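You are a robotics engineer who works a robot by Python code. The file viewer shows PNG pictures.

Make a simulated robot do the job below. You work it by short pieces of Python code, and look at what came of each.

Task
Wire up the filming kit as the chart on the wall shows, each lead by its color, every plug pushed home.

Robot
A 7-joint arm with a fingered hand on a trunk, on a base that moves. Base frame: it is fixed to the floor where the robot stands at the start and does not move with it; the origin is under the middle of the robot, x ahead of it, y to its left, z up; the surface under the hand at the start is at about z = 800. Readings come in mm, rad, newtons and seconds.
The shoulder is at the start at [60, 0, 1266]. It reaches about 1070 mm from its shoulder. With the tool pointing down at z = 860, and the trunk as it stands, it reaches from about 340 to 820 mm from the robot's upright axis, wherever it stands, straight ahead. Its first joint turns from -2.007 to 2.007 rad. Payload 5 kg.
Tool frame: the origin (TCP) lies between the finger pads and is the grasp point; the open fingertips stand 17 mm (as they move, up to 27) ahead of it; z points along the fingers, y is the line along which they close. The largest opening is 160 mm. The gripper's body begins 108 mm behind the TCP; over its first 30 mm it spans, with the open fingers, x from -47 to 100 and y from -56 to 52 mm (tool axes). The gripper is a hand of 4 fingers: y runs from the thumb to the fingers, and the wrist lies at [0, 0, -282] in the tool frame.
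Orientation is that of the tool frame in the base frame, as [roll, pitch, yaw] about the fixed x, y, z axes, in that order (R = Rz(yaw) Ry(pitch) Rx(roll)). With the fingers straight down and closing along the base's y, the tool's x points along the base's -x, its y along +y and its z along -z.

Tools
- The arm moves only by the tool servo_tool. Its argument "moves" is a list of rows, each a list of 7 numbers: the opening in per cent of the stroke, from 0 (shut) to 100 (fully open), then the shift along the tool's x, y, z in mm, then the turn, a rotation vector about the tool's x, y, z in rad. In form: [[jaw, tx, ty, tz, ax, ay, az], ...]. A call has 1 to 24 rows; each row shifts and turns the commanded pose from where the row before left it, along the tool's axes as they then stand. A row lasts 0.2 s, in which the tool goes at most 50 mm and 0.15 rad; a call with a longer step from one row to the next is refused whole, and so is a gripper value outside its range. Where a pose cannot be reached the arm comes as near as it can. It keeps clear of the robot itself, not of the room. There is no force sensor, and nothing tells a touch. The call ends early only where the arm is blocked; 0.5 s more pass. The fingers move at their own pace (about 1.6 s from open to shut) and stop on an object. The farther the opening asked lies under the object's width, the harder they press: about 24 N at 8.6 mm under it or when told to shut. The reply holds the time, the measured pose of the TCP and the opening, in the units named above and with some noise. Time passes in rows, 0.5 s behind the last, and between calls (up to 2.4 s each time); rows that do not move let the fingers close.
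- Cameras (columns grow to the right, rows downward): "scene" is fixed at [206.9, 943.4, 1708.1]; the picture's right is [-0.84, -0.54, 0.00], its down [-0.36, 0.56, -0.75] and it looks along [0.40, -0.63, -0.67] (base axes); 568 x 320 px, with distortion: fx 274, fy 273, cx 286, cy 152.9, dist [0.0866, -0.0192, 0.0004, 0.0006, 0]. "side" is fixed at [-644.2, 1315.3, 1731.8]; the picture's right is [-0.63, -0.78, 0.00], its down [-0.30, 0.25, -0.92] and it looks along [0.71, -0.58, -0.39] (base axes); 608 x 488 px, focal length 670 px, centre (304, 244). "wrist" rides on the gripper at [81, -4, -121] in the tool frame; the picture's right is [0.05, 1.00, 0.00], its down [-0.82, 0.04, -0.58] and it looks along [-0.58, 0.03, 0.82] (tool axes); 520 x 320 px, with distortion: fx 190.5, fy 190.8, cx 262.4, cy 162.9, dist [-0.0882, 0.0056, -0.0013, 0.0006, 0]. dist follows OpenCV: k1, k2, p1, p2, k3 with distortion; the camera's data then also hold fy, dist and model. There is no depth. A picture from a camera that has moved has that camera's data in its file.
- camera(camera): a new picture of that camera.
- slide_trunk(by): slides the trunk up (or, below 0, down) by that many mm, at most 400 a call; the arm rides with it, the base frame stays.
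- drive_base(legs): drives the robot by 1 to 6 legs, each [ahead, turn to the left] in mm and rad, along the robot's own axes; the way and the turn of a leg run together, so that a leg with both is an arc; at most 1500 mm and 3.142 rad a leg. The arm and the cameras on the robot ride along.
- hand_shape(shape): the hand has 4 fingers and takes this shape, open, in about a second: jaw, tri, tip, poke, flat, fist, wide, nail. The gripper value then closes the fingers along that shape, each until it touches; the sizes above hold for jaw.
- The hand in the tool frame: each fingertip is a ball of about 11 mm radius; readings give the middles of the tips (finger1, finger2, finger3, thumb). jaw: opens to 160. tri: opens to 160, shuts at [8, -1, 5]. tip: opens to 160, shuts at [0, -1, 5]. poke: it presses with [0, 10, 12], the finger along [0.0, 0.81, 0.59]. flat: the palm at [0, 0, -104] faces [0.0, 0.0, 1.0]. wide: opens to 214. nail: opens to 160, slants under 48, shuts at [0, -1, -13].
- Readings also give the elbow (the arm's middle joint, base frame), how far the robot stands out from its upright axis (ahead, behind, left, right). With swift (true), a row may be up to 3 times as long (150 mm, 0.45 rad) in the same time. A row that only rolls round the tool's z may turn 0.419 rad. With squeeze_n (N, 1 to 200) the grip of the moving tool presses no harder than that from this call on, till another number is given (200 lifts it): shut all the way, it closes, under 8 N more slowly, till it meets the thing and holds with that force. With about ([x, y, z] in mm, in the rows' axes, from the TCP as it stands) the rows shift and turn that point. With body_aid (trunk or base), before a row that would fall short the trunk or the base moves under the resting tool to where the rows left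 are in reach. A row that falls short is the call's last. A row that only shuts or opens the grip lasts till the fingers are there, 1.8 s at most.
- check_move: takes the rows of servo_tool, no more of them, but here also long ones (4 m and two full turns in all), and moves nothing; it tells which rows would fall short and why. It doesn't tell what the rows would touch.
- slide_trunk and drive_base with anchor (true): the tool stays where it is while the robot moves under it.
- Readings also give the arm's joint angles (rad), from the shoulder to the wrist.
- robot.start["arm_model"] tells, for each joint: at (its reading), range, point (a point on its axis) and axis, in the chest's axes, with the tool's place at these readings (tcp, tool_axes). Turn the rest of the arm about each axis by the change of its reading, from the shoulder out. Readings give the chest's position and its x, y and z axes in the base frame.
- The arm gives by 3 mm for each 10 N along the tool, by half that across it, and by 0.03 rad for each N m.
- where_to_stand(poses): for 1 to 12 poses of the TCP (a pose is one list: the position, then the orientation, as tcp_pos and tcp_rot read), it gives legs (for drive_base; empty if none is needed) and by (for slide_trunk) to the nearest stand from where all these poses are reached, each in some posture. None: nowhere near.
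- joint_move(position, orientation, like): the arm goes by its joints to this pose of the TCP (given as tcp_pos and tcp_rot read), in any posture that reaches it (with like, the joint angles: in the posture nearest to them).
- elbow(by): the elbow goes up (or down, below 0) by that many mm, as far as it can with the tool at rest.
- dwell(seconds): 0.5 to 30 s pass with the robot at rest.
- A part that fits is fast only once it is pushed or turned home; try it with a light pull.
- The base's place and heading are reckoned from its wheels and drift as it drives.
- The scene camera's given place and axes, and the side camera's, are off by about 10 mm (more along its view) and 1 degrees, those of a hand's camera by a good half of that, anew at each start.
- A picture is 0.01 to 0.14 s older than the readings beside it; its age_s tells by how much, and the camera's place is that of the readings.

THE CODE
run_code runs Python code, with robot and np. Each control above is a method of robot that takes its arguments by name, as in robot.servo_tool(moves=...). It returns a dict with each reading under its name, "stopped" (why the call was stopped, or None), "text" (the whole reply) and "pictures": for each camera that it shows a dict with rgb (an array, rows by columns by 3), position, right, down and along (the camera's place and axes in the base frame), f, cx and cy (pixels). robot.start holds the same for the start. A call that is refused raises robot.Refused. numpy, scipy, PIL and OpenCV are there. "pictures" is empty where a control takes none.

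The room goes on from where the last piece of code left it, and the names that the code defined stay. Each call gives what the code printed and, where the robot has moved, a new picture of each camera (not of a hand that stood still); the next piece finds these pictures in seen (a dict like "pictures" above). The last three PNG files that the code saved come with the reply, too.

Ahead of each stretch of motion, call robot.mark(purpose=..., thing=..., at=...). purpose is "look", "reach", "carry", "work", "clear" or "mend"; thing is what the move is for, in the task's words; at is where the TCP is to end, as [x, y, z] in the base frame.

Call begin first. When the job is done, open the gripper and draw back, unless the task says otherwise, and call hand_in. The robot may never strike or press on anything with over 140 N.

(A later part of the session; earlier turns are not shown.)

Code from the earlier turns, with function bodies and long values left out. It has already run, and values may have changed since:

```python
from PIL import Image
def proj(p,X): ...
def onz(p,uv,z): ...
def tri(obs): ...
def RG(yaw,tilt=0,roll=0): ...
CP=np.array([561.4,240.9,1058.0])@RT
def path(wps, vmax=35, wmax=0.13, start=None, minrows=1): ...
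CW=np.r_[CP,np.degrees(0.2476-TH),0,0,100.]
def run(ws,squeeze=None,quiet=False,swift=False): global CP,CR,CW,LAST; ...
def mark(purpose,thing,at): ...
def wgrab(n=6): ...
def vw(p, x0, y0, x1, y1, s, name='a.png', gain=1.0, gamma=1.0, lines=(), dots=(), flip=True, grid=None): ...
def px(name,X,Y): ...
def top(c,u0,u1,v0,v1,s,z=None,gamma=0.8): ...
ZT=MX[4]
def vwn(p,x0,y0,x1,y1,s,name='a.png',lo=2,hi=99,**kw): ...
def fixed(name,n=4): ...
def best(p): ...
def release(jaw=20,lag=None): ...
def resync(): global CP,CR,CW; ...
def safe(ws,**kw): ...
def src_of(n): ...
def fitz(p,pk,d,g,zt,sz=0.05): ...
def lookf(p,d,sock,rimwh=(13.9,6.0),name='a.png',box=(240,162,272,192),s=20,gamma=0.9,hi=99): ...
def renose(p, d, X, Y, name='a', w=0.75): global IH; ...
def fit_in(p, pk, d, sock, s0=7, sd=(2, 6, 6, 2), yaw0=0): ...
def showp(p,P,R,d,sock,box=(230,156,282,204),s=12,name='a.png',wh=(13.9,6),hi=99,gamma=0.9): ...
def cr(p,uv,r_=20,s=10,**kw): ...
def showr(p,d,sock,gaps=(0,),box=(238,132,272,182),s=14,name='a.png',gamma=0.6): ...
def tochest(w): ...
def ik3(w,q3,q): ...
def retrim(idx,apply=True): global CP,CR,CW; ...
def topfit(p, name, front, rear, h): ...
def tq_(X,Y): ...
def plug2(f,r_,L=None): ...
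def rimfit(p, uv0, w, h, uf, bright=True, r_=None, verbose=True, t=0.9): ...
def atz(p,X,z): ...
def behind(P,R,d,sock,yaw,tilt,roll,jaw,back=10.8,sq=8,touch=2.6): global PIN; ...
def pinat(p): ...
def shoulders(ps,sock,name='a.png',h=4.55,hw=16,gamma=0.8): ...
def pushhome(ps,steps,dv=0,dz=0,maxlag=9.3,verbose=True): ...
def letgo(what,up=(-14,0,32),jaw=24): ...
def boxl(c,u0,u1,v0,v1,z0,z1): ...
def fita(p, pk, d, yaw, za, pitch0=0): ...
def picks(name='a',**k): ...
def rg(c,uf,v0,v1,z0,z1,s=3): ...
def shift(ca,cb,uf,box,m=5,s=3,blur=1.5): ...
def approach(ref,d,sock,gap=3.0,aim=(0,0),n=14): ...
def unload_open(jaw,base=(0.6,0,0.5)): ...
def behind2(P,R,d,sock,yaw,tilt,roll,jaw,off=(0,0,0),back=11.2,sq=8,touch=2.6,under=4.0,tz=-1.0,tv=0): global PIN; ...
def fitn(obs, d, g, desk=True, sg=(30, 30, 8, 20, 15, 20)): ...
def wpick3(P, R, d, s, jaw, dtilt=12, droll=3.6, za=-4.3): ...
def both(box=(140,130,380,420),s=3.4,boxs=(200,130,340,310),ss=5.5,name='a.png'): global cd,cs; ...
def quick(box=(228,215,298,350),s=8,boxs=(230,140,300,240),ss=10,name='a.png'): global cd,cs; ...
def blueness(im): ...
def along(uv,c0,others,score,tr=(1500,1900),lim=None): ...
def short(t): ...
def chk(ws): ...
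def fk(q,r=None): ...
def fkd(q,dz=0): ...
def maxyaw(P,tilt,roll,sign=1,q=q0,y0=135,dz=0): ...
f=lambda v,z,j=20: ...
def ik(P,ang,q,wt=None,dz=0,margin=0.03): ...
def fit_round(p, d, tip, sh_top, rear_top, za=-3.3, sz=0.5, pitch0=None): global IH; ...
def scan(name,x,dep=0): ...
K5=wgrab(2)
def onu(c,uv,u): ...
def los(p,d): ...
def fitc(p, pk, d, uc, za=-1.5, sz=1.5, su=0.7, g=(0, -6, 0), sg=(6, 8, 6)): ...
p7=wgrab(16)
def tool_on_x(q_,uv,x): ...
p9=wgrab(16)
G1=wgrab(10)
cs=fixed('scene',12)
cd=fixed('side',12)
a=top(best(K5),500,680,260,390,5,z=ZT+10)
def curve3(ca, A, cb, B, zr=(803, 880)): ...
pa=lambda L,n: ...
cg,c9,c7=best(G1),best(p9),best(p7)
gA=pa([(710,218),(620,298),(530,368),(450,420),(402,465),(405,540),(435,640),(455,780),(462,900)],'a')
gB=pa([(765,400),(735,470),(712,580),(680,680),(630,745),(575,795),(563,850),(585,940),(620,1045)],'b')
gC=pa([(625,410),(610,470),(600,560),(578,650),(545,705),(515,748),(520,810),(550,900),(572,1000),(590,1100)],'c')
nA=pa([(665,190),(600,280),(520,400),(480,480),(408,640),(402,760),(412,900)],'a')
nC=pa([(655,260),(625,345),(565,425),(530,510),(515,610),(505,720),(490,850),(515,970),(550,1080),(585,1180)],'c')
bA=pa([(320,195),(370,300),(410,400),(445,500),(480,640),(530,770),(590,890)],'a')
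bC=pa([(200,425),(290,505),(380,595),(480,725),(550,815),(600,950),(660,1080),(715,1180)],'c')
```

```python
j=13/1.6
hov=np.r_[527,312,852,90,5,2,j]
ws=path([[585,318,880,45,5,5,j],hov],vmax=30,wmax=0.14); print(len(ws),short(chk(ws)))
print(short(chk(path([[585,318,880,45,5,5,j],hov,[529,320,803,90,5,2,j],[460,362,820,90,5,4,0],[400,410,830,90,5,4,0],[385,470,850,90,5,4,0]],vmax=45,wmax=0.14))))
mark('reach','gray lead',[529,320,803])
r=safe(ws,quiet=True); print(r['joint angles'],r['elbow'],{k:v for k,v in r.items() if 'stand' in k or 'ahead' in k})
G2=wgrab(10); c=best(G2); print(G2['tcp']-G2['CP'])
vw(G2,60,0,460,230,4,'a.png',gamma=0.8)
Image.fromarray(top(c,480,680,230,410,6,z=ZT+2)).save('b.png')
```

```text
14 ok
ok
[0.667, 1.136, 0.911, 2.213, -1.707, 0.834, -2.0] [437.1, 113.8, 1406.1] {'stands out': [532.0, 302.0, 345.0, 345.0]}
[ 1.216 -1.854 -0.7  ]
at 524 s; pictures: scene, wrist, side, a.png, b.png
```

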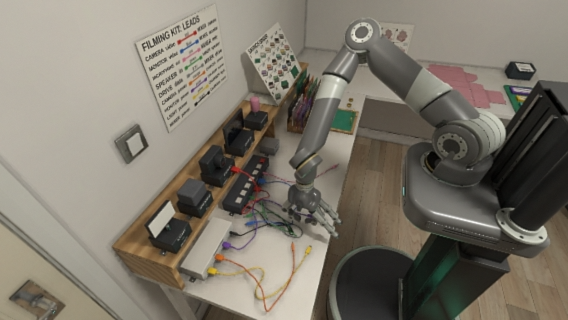

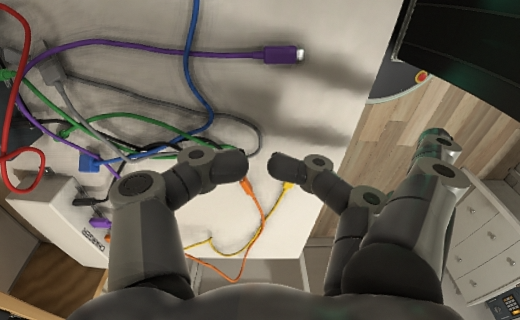

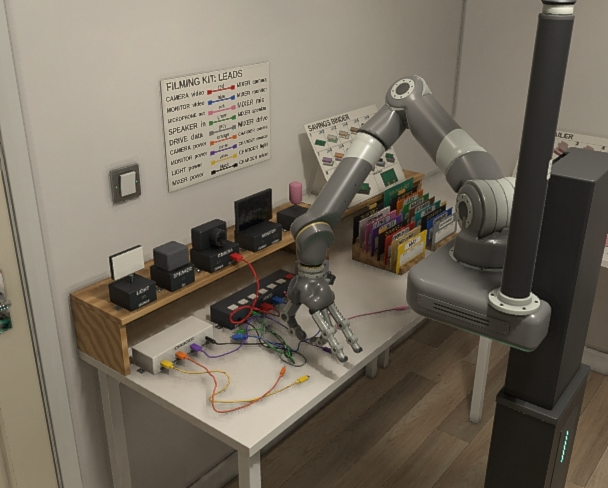

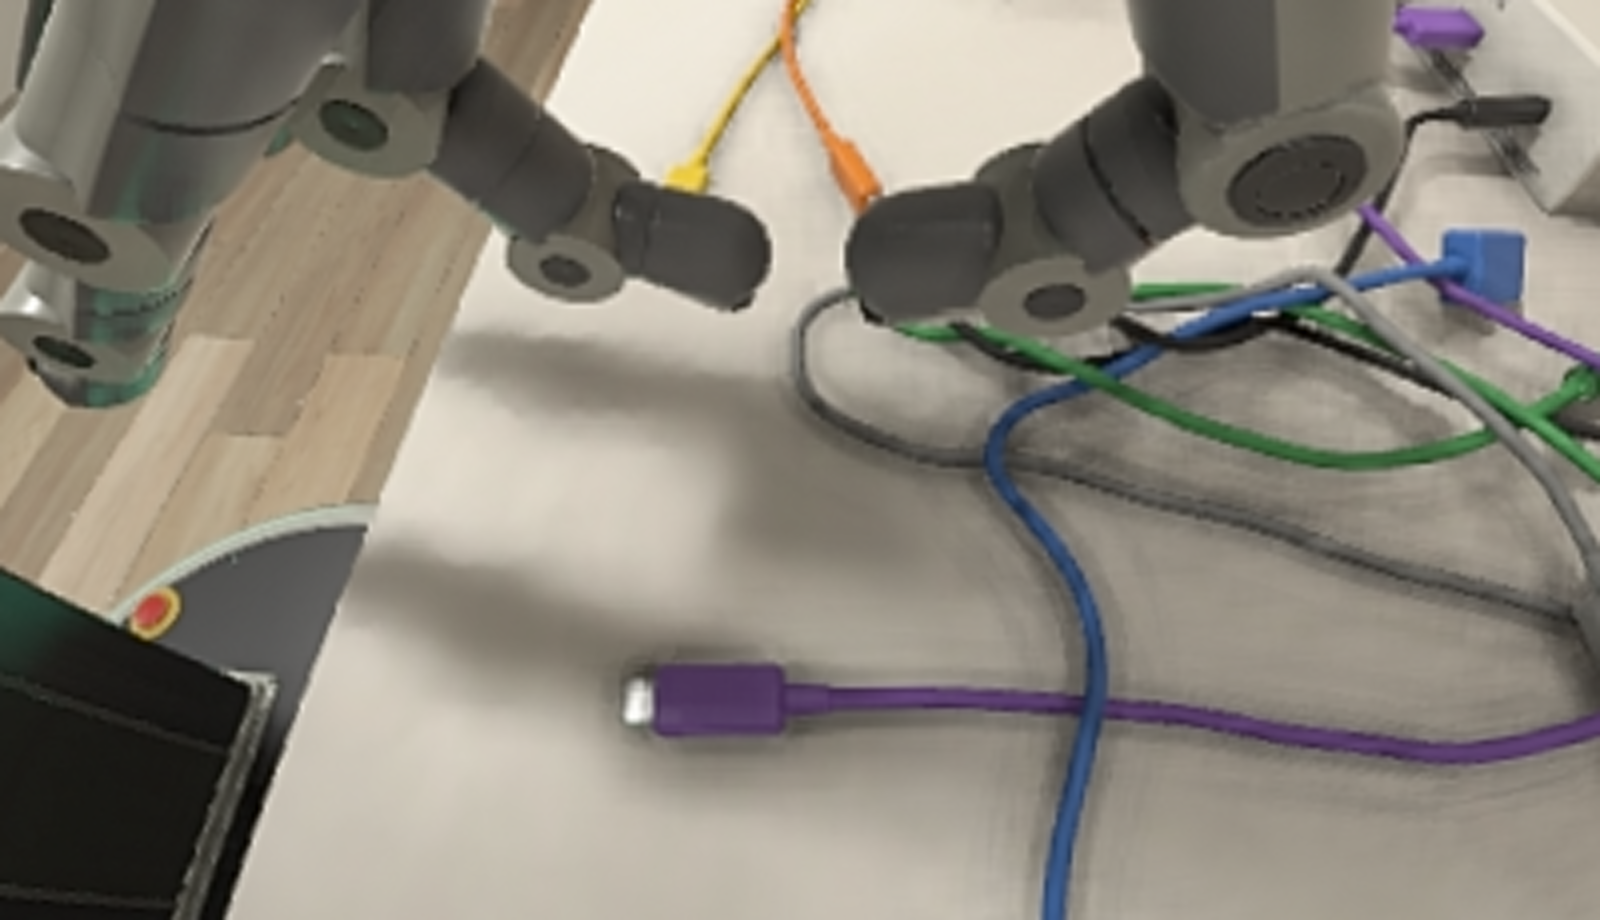

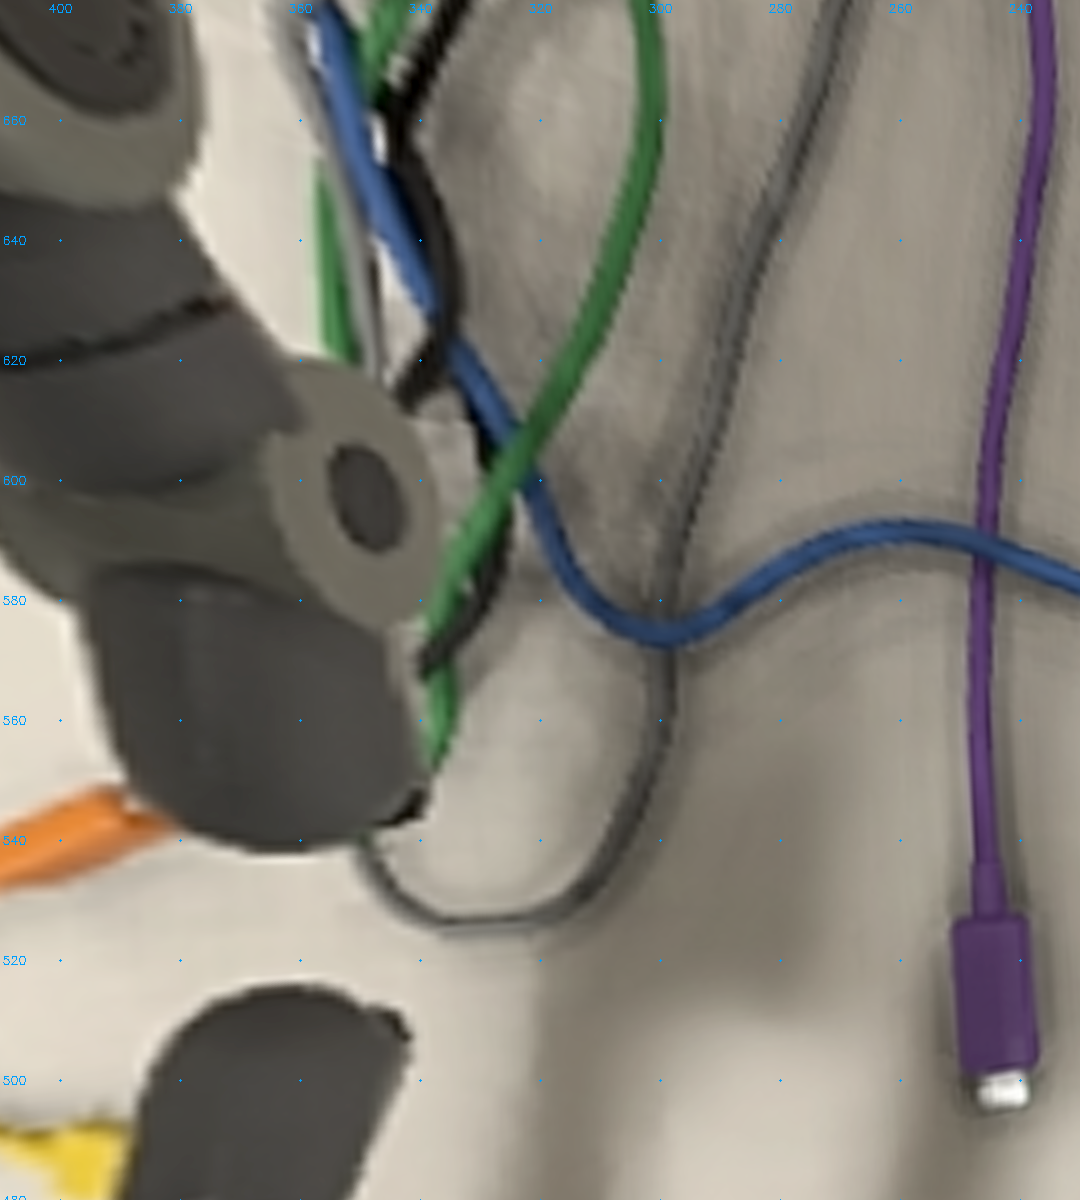

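```python
H=RG(95,3,3); pin=np.array([526.3,321,804.3])
wpk=np.r_[pin-H@[0,-2.3,0],95,3,3,12/1.6]; wpk[:2]-=0.5*(G2['tcp']-G2['CP'])[:2]; wpk[2]=802.2; print(wpk.round(1))
wm=wpk+[0,0,14,0,0,0,0]; wm[:2]=wm[:2]+[-1,-1]
r=run(path([wm,wpk],vmax=16),quiet=True)
G3=wgrab(4); print(G3['tcp']-G3['CP'])
w1=wpk.copy(); w1[6]=0
r=run([w1],squeeze=6)
mark('carry','gray lead',[400,410,830])
r=run([w1+[-2,1,4,0,0,1,0],w1+[-7,4,11,0,0,3,0],w1+[-14,8,17,0,0,4,0]],squeeze=20)
G4=wgrab(4)
Image.fromarray(np.hstack([vw(q_,190,100,330,200,5,None,gamma=0.8) for q_ in (G3,G4)])).save('a.png')
vw(G4,0,0,400,230,4,'b.png',gamma=0.8)
```

```text
[523.4 321.7 802.2  95.    3.    3.    7.5]
[ 1.938 -1.048 -1.2  ]
t 526.0 cmd [523.4 321.7 802.2  95.    3.    3.    0. ] err [ 1.7 -1.8  0.3] [-0.02  0.01  0.07] w 0.0 q [ 0.55  1.22  0.82  2.14 -1.78  0.84 -2.01] tips [0.3, 6.9, -9.8] [0.5, -12.2, -13.0]
t 527.1 cmd [509.4 329.7 819.2  95.    3.    7.    0. ] err [ 0.8 -0.8 -0.3] [ 0.13 -0.15 -0.07] w 0.0 q [ 0.55  1.21  0.86  2.14 -1.66  0.89 -2.1 ] tips [-0.2, 5.8, -11.0] [-0.2, -10.3, -12.9]
at 527 s; pictures: scene, wrist, side, a.png, b.png
```

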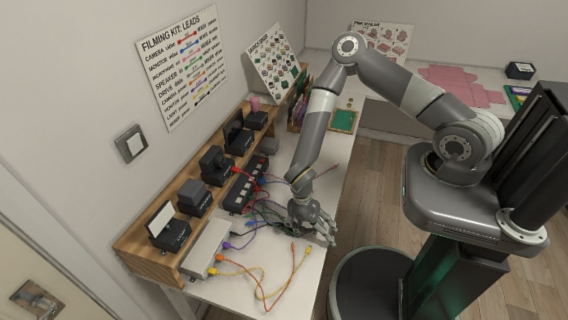

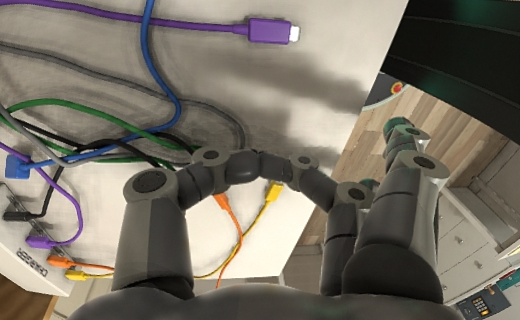

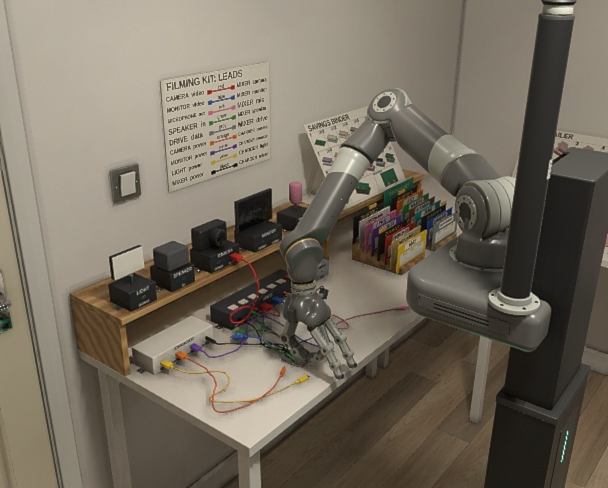

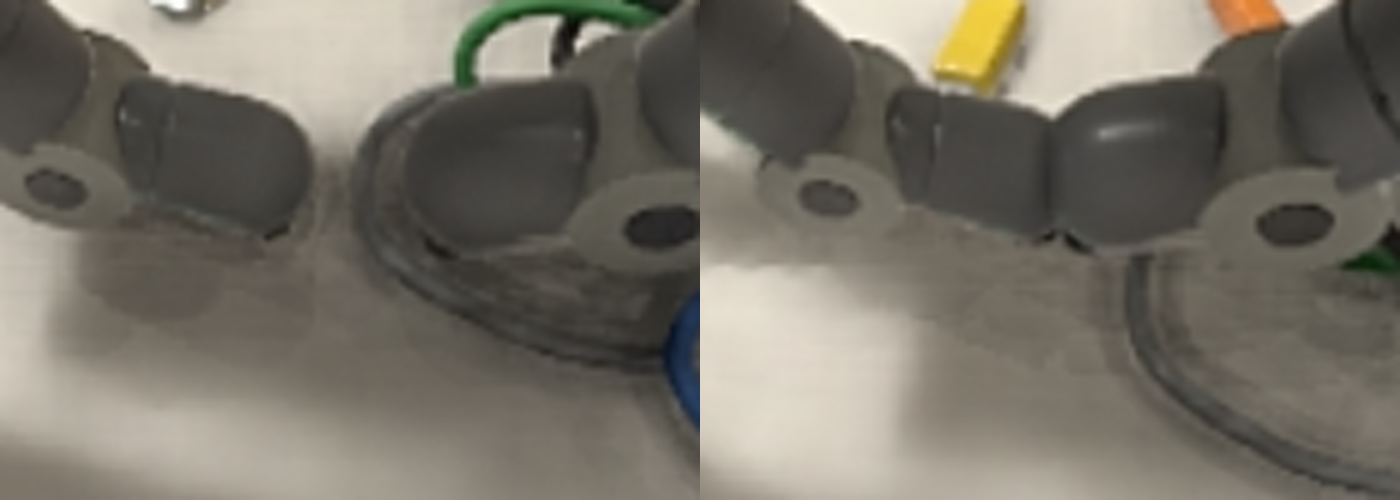

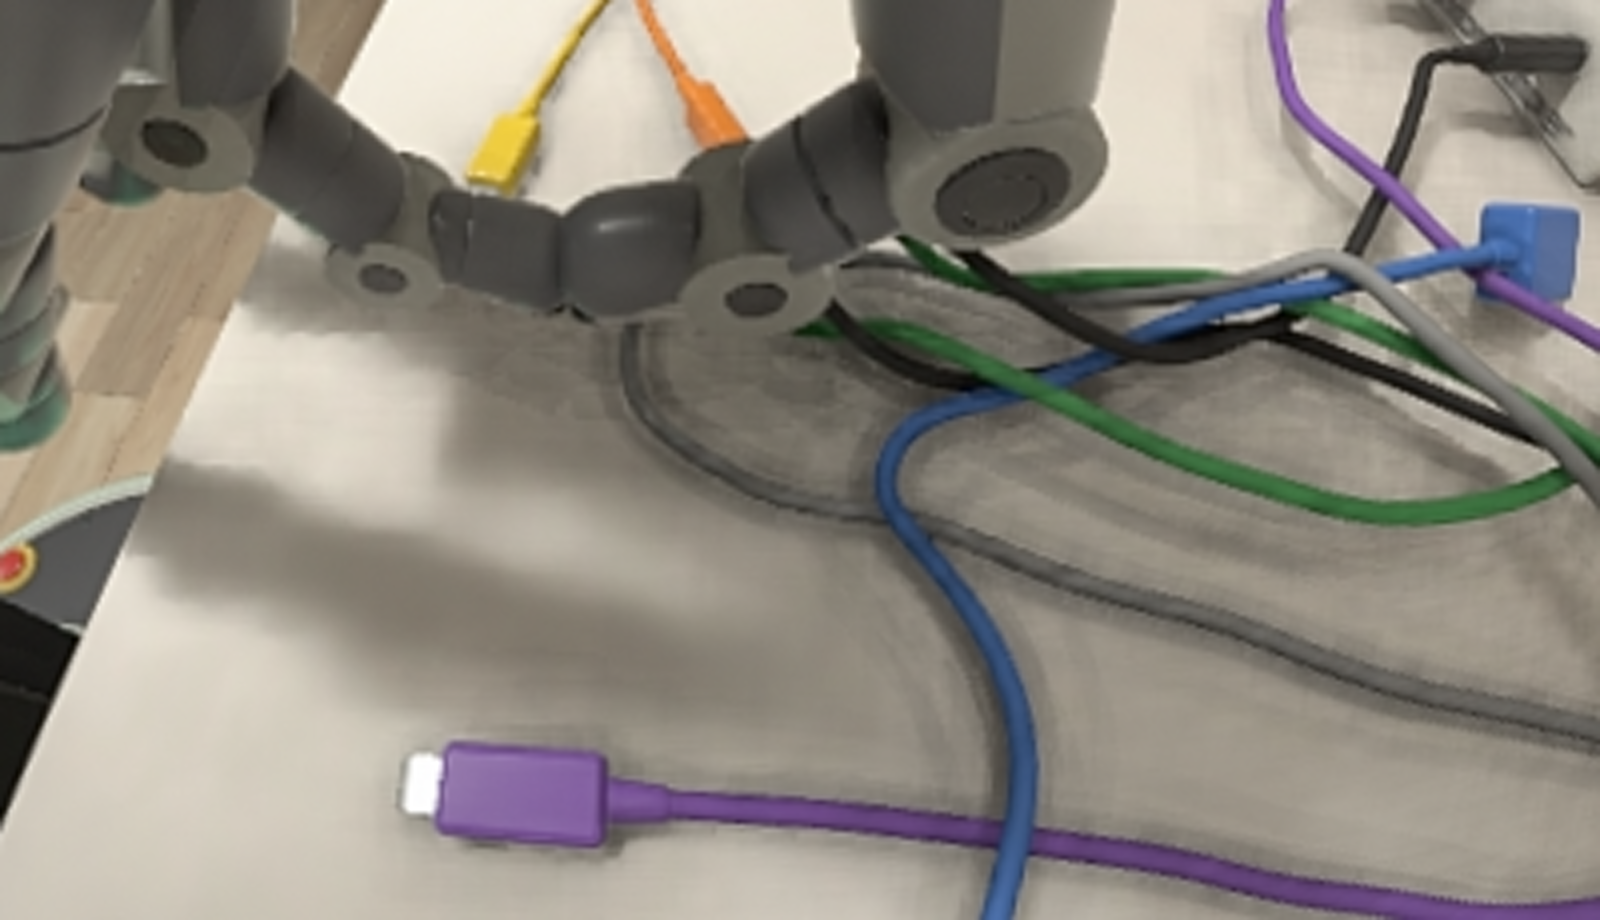

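```python
Image.fromarray(top(best(G4),490,590,280,370,8,z=ZT+2)).save('c.png')
H=RG(95,3,10.5); pin=np.array([526.5,320,802.4])
wpk=np.r_[pin-H@[0,-2.3,0],95,3,10.5,13/1.6]; wpk[:2]-=[0.9,-0.7]; wpk[2]=801.6; print(wpk.round(1))
wm=wpk+[-2,1,12,0,0,-1,0]
mark('mend','gray lead',wpk)
w0=CW.copy(); w0[6]=13/1.6
r=run([(w0+wm)/2+[0,0,2,0,0,0,0],wm,wpk+[0,0,4,0,0,0,0],wpk],squeeze=200,quiet=True)
G3=wgrab(4); print(G3['tcp']-G3['CP'],G3['tips'])
w1=wpk.copy(); w1[6]=0
r=run([w1],squeeze=5)
G3b=wgrab(4)
mark('work','gray lead',[440,335,802])
r=run([w1+[-x,x*0.15,0,0,0,0,0] for x in (3,9,17,25)])
G4=wgrab(4)
Image.fromarray(np.hstack([vw(q_,200,110,310,200,5,None,gamma=0.8) for q_ in (G3,G3b,G4)])).save('a.png')
vw(G4,0,0,400,230,4,'b.png',gamma=0.8)
```

```text
[523.3 320.5 801.6  95.    3.   10.5   8.1]
[ 0.822 -0.885  1.5  ] [[ 29.4 124.5 -14.5]
 [ -0.2  16.  -11.7]
 [-30.1 124.6 -15.1]
 [ -0.4 -17.6 -14.8]]
t 529.8 cmd [523.3 320.5 801.6  95.    3.   10.5   0. ] err [ 1.1 -1.   1.2] [-0.05 -0.46  0.04] w 0.0 q [ 0.54  1.26  0.84  2.04 -1.57  0.93 -2.26] tips [0.1, 6.8, -10.2] [0.0, -11.9, -12.8]
t 531.3 cmd [498.3 324.3 801.6  95.    3.   10.5   0. ] err [ 0.7 -2.1  0.2] [-0.01 -0.28  0.1 ] w 0.0 q [ 0.55  1.26  0.83  2.1  -1.63  0.91 -2.17] tips [-0.4, 6.8, -11.0] [-0.2, -10.9, -12.7]
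at 531 s; pictures: scene, wrist, side, c.png, a.png, b.png
```

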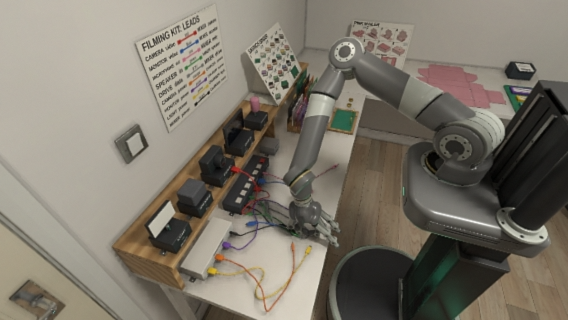

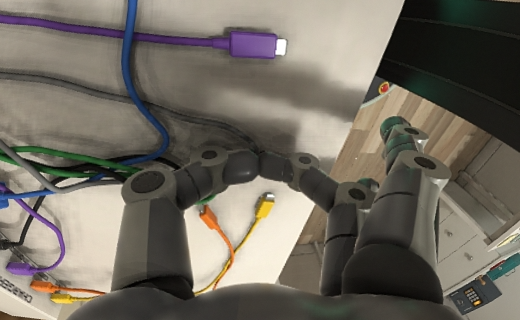

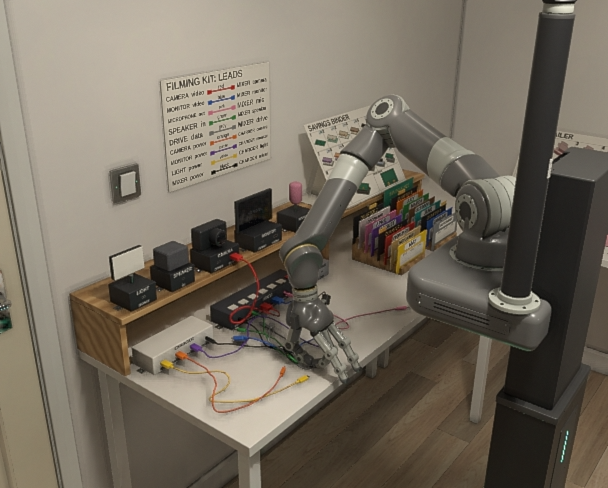

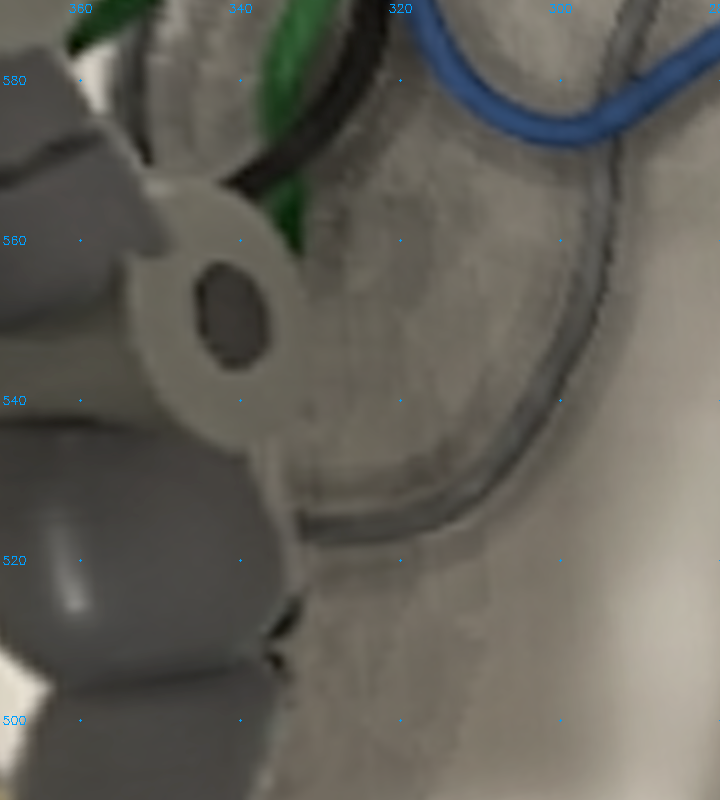

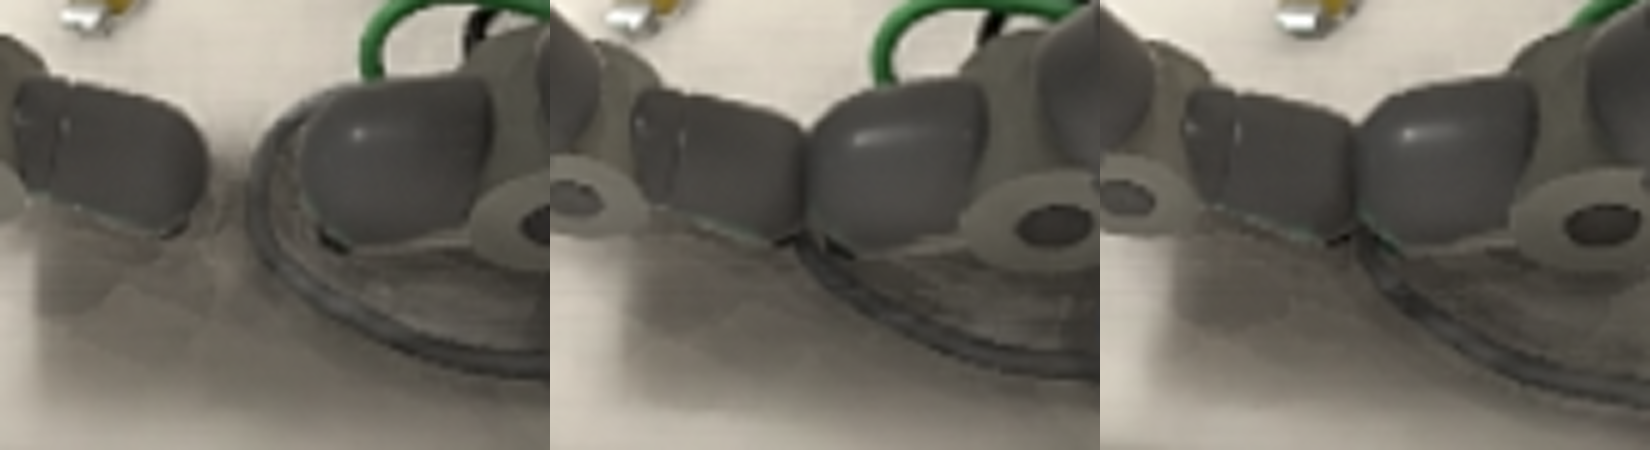

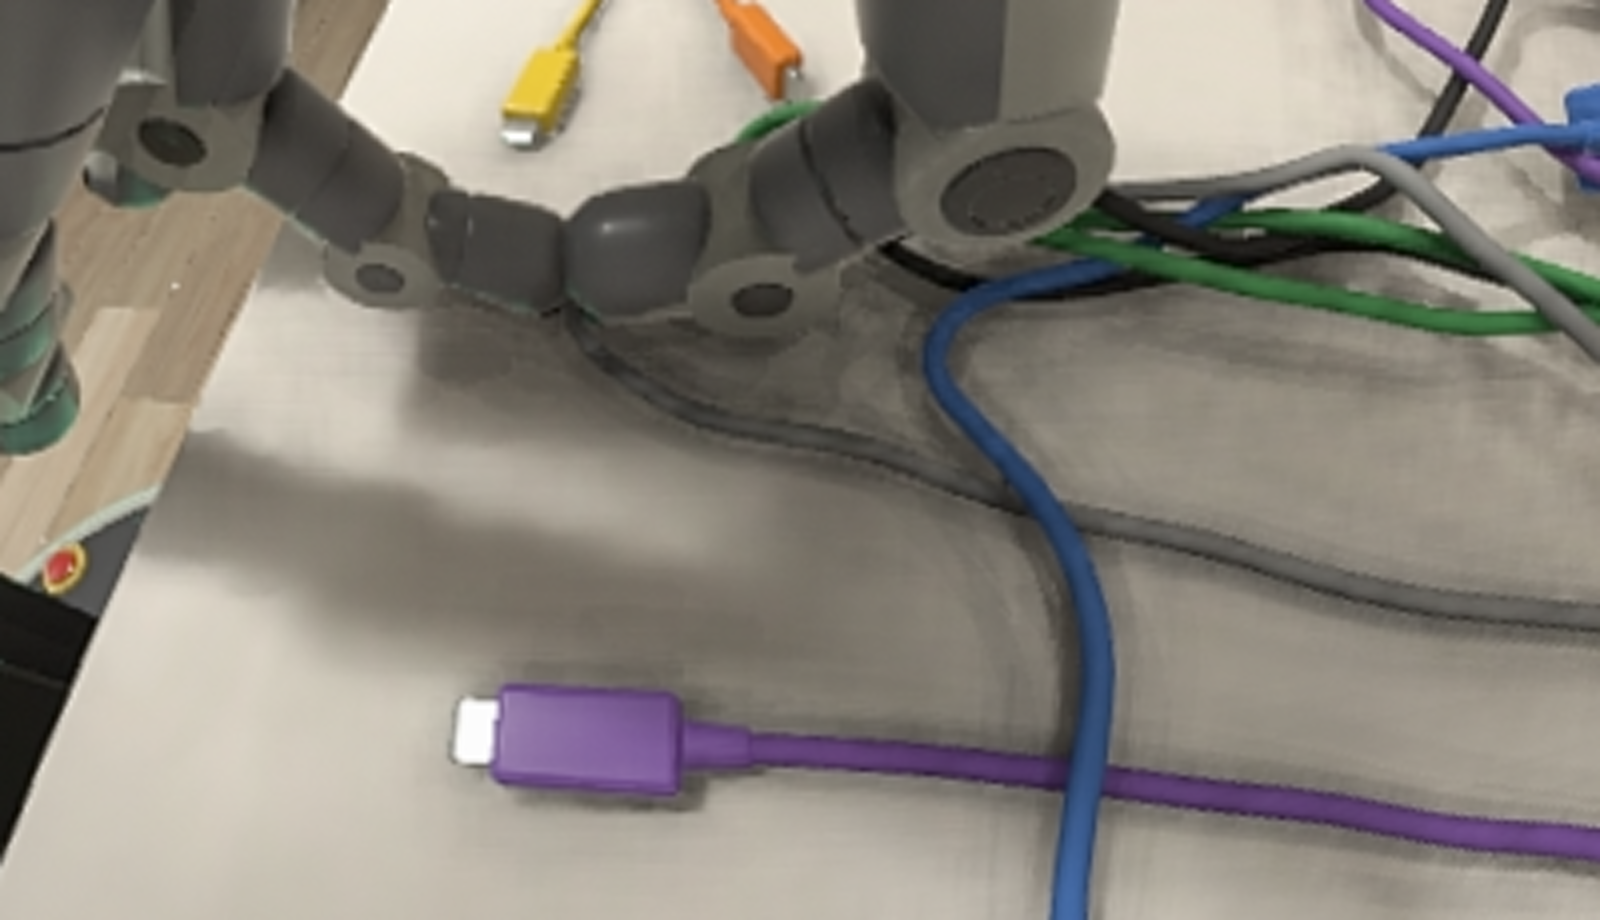

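```python
w1=CW.copy()
r=run([w1+[-x,x*0.2,0,0,0,0,0] for x in (6,18,32,46,56,60)])
G5=wgrab(4)
quick(box=(225,305,345,385),s=7,boxs=(240,175,330,255),ss=7)
vw(G5,0,0,400,230,4,'b.png',gamma=0.8)
```

```text
t 533.0 cmd [438.3 336.3 801.6  95.    3.   10.5   0. ] err [ 1.9 -0.3  0.4] [-0.01 -0.28  0.22] w 0.0 q [ 0.52  1.25  0.81  2.25 -1.77  0.87 -1.93] tips [-0.4, 6.8, -11.0] [-0.2, -10.9, -12.7]
at 533 s; pictures: scene, wrist, side, a.png, b.png
```

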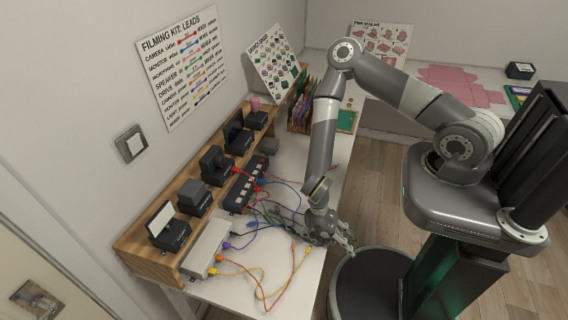

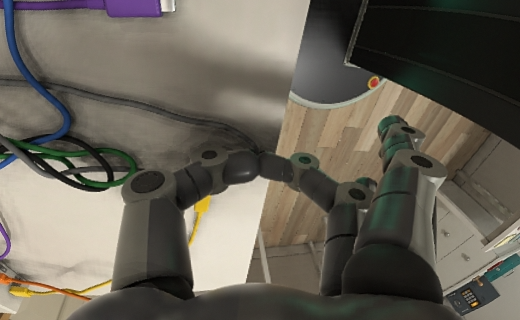

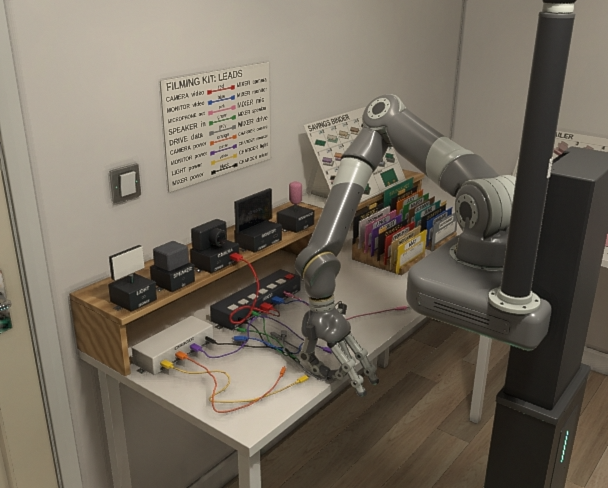

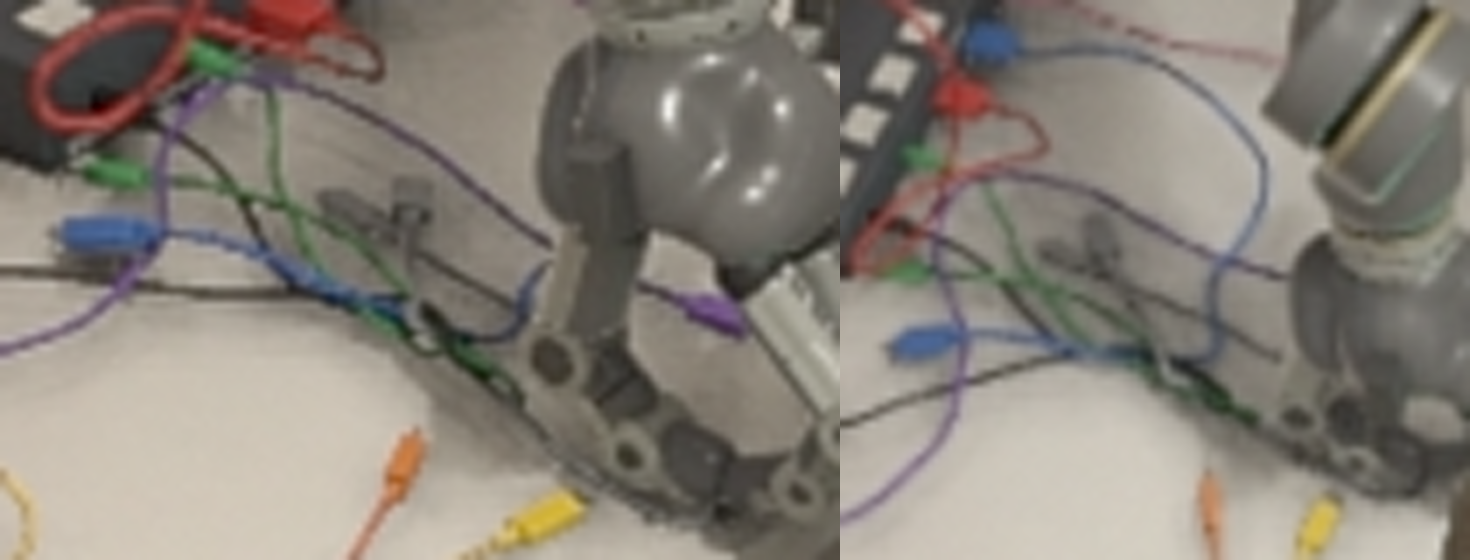

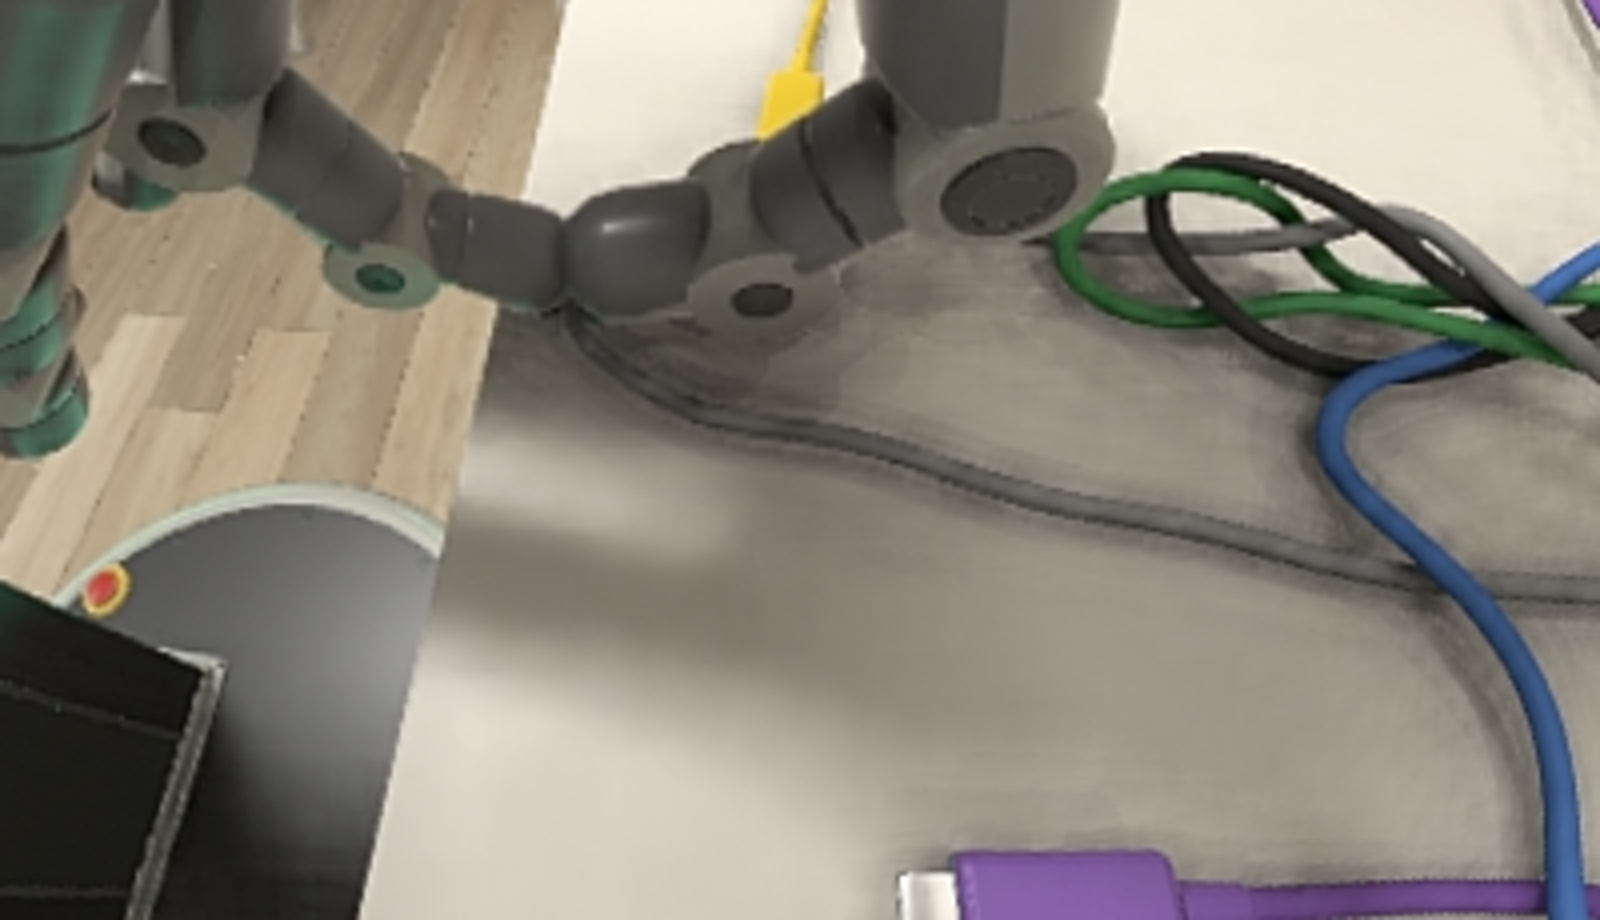

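```python
print(tri([(cd,np.array((283.9,333.6))),(cs,np.array((277.1,208.6)))]),tri([(cd,np.array((273.6,334.3))),(cs,np.array((271.4,210.7)))]))
j=26/1.6
w0=CW+[1.5,0,1.5,0,0,0,0]; w0[6]=10/1.6
mark('clear','gray lead',CP+[10,0,40])
run([w0],squeeze=200,quiet=True)
hov=np.r_[600,235,872,82,0,5,j]
mark('reach','gray lead, big plug',[615,255,815])
r=safe(path([[446,334,830,95,3,9,j],[520,290,878,88,1,6,j],hov],vmax=32),quiet=True)
G6=wgrab(10); c=best(G6); print(G6['tcp']-G6['CP'])
vw(G6,100,0,460,230,4.4,'a.png',gamma=0.8)
quick(box=(225,305,345,385),s=7,boxs=(240,175,330,255),ss=7,name='b.png')
```

```text
(array([647.281, 257.84 , 807.568]), [array([-0., -0.]), array([-0.,  0.])]) (array([665.924, 275.834, 807.45 ]), [array([ 0.5, -0.2]), array([-0.3,  0.2])])
[0.279 0.861 1.2  ]
at 536 s; pictures: scene, wrist, side, a.png, b.png
```

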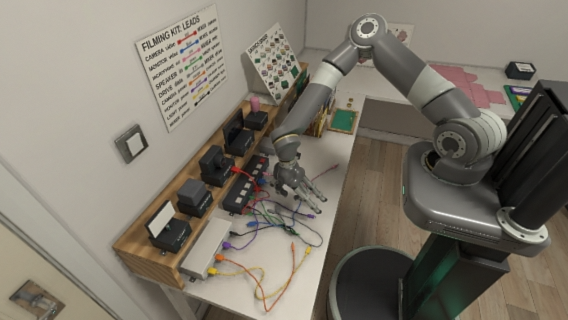

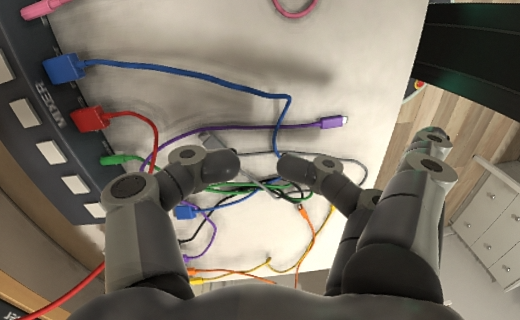

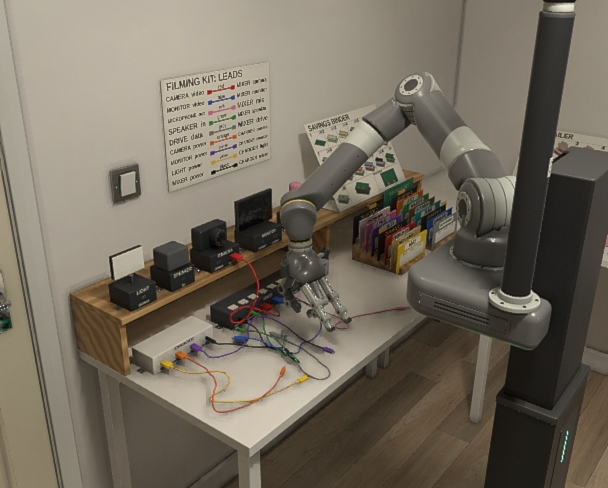

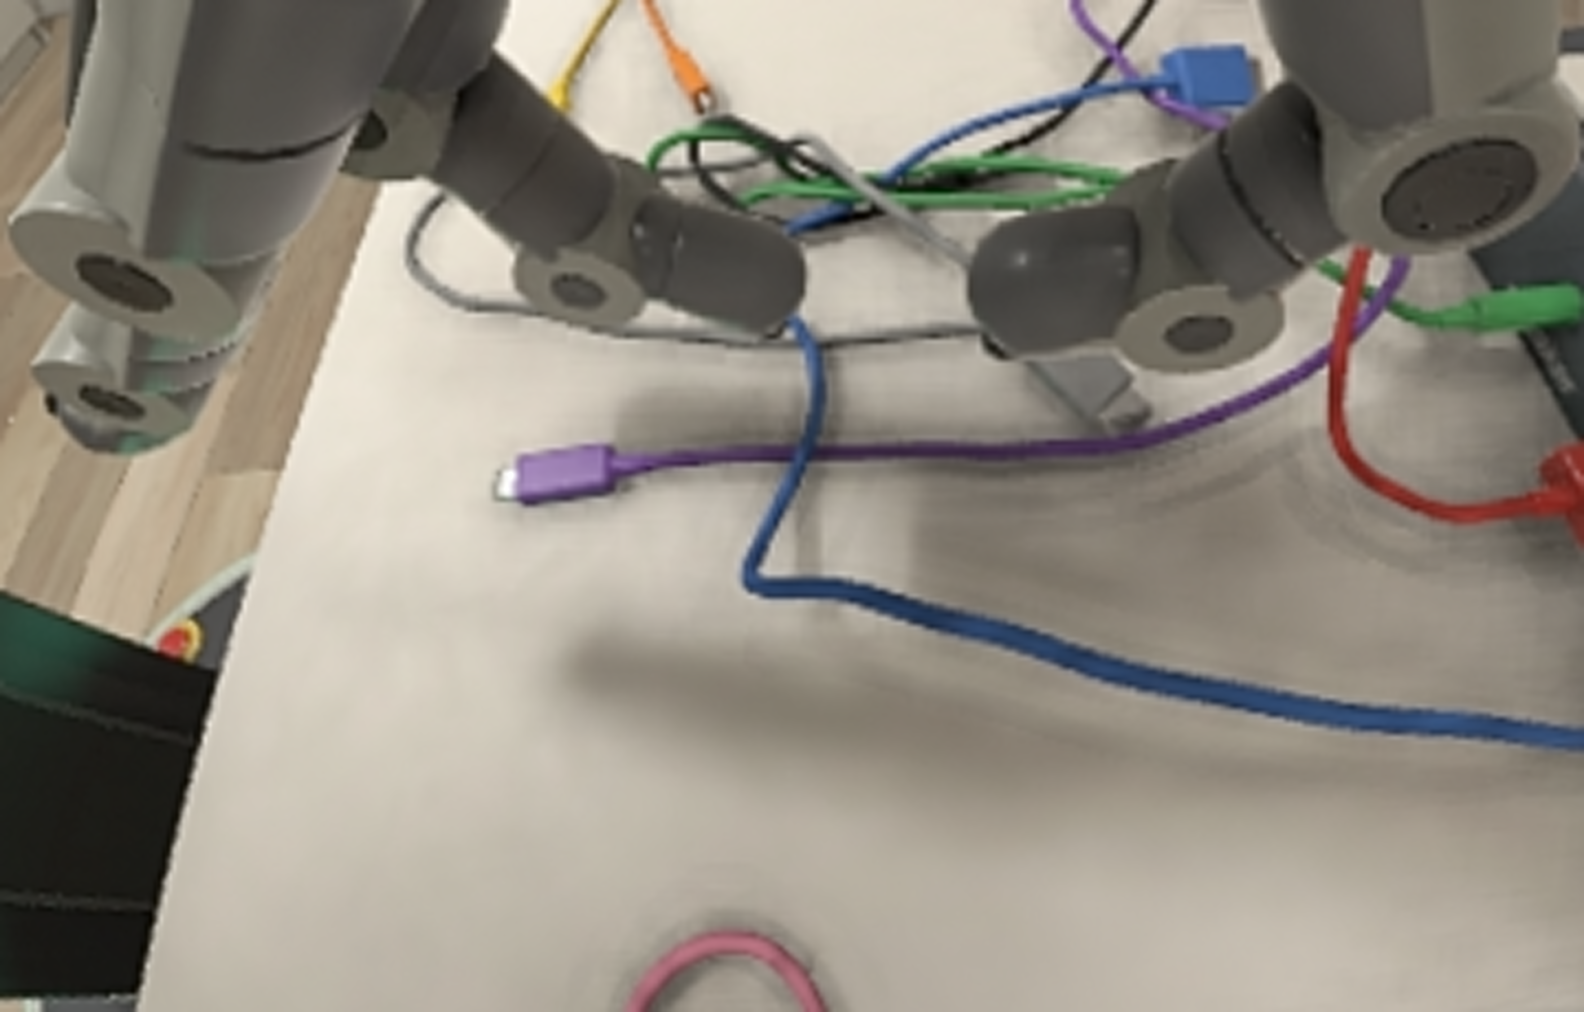

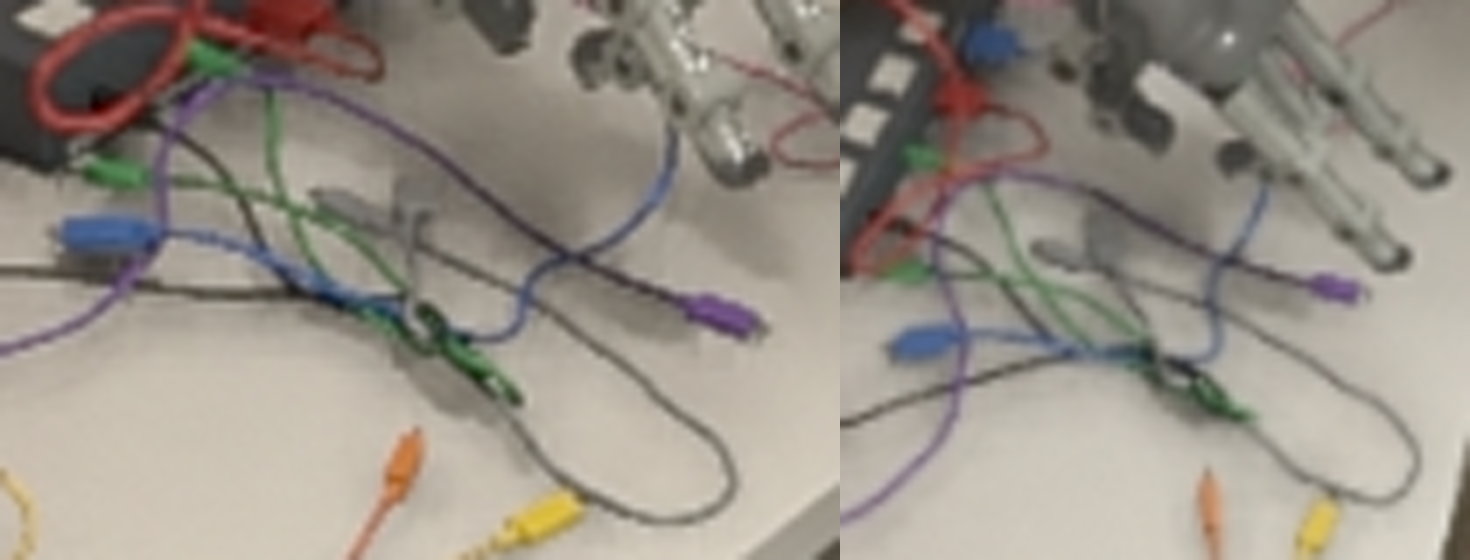

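```python
j=26/1.6
hov=np.r_[626,277,858,-46,8,11,j]
r=safe(path([[605,260,876,20,4,8,j],hov],vmax=30,wmax=0.145),quiet=True)
K1=wgrab(12); c=best(K1); print(K1['tcp']-K1['CP'],r['joint angles'])
vw(K1,60,0,460,230,4,'b.png',gamma=0.8)
vwn(K1,225,105,300,180,13,'a.png',gamma=0.9)
```

```text
[ 2.161 -1.45  -0.6  ] [0.686, 1.136, 0.895, 2.154, -2.073, 0.84, 0.586]
at 540 s; pictures: scene, wrist, side, b.png, a.png
```

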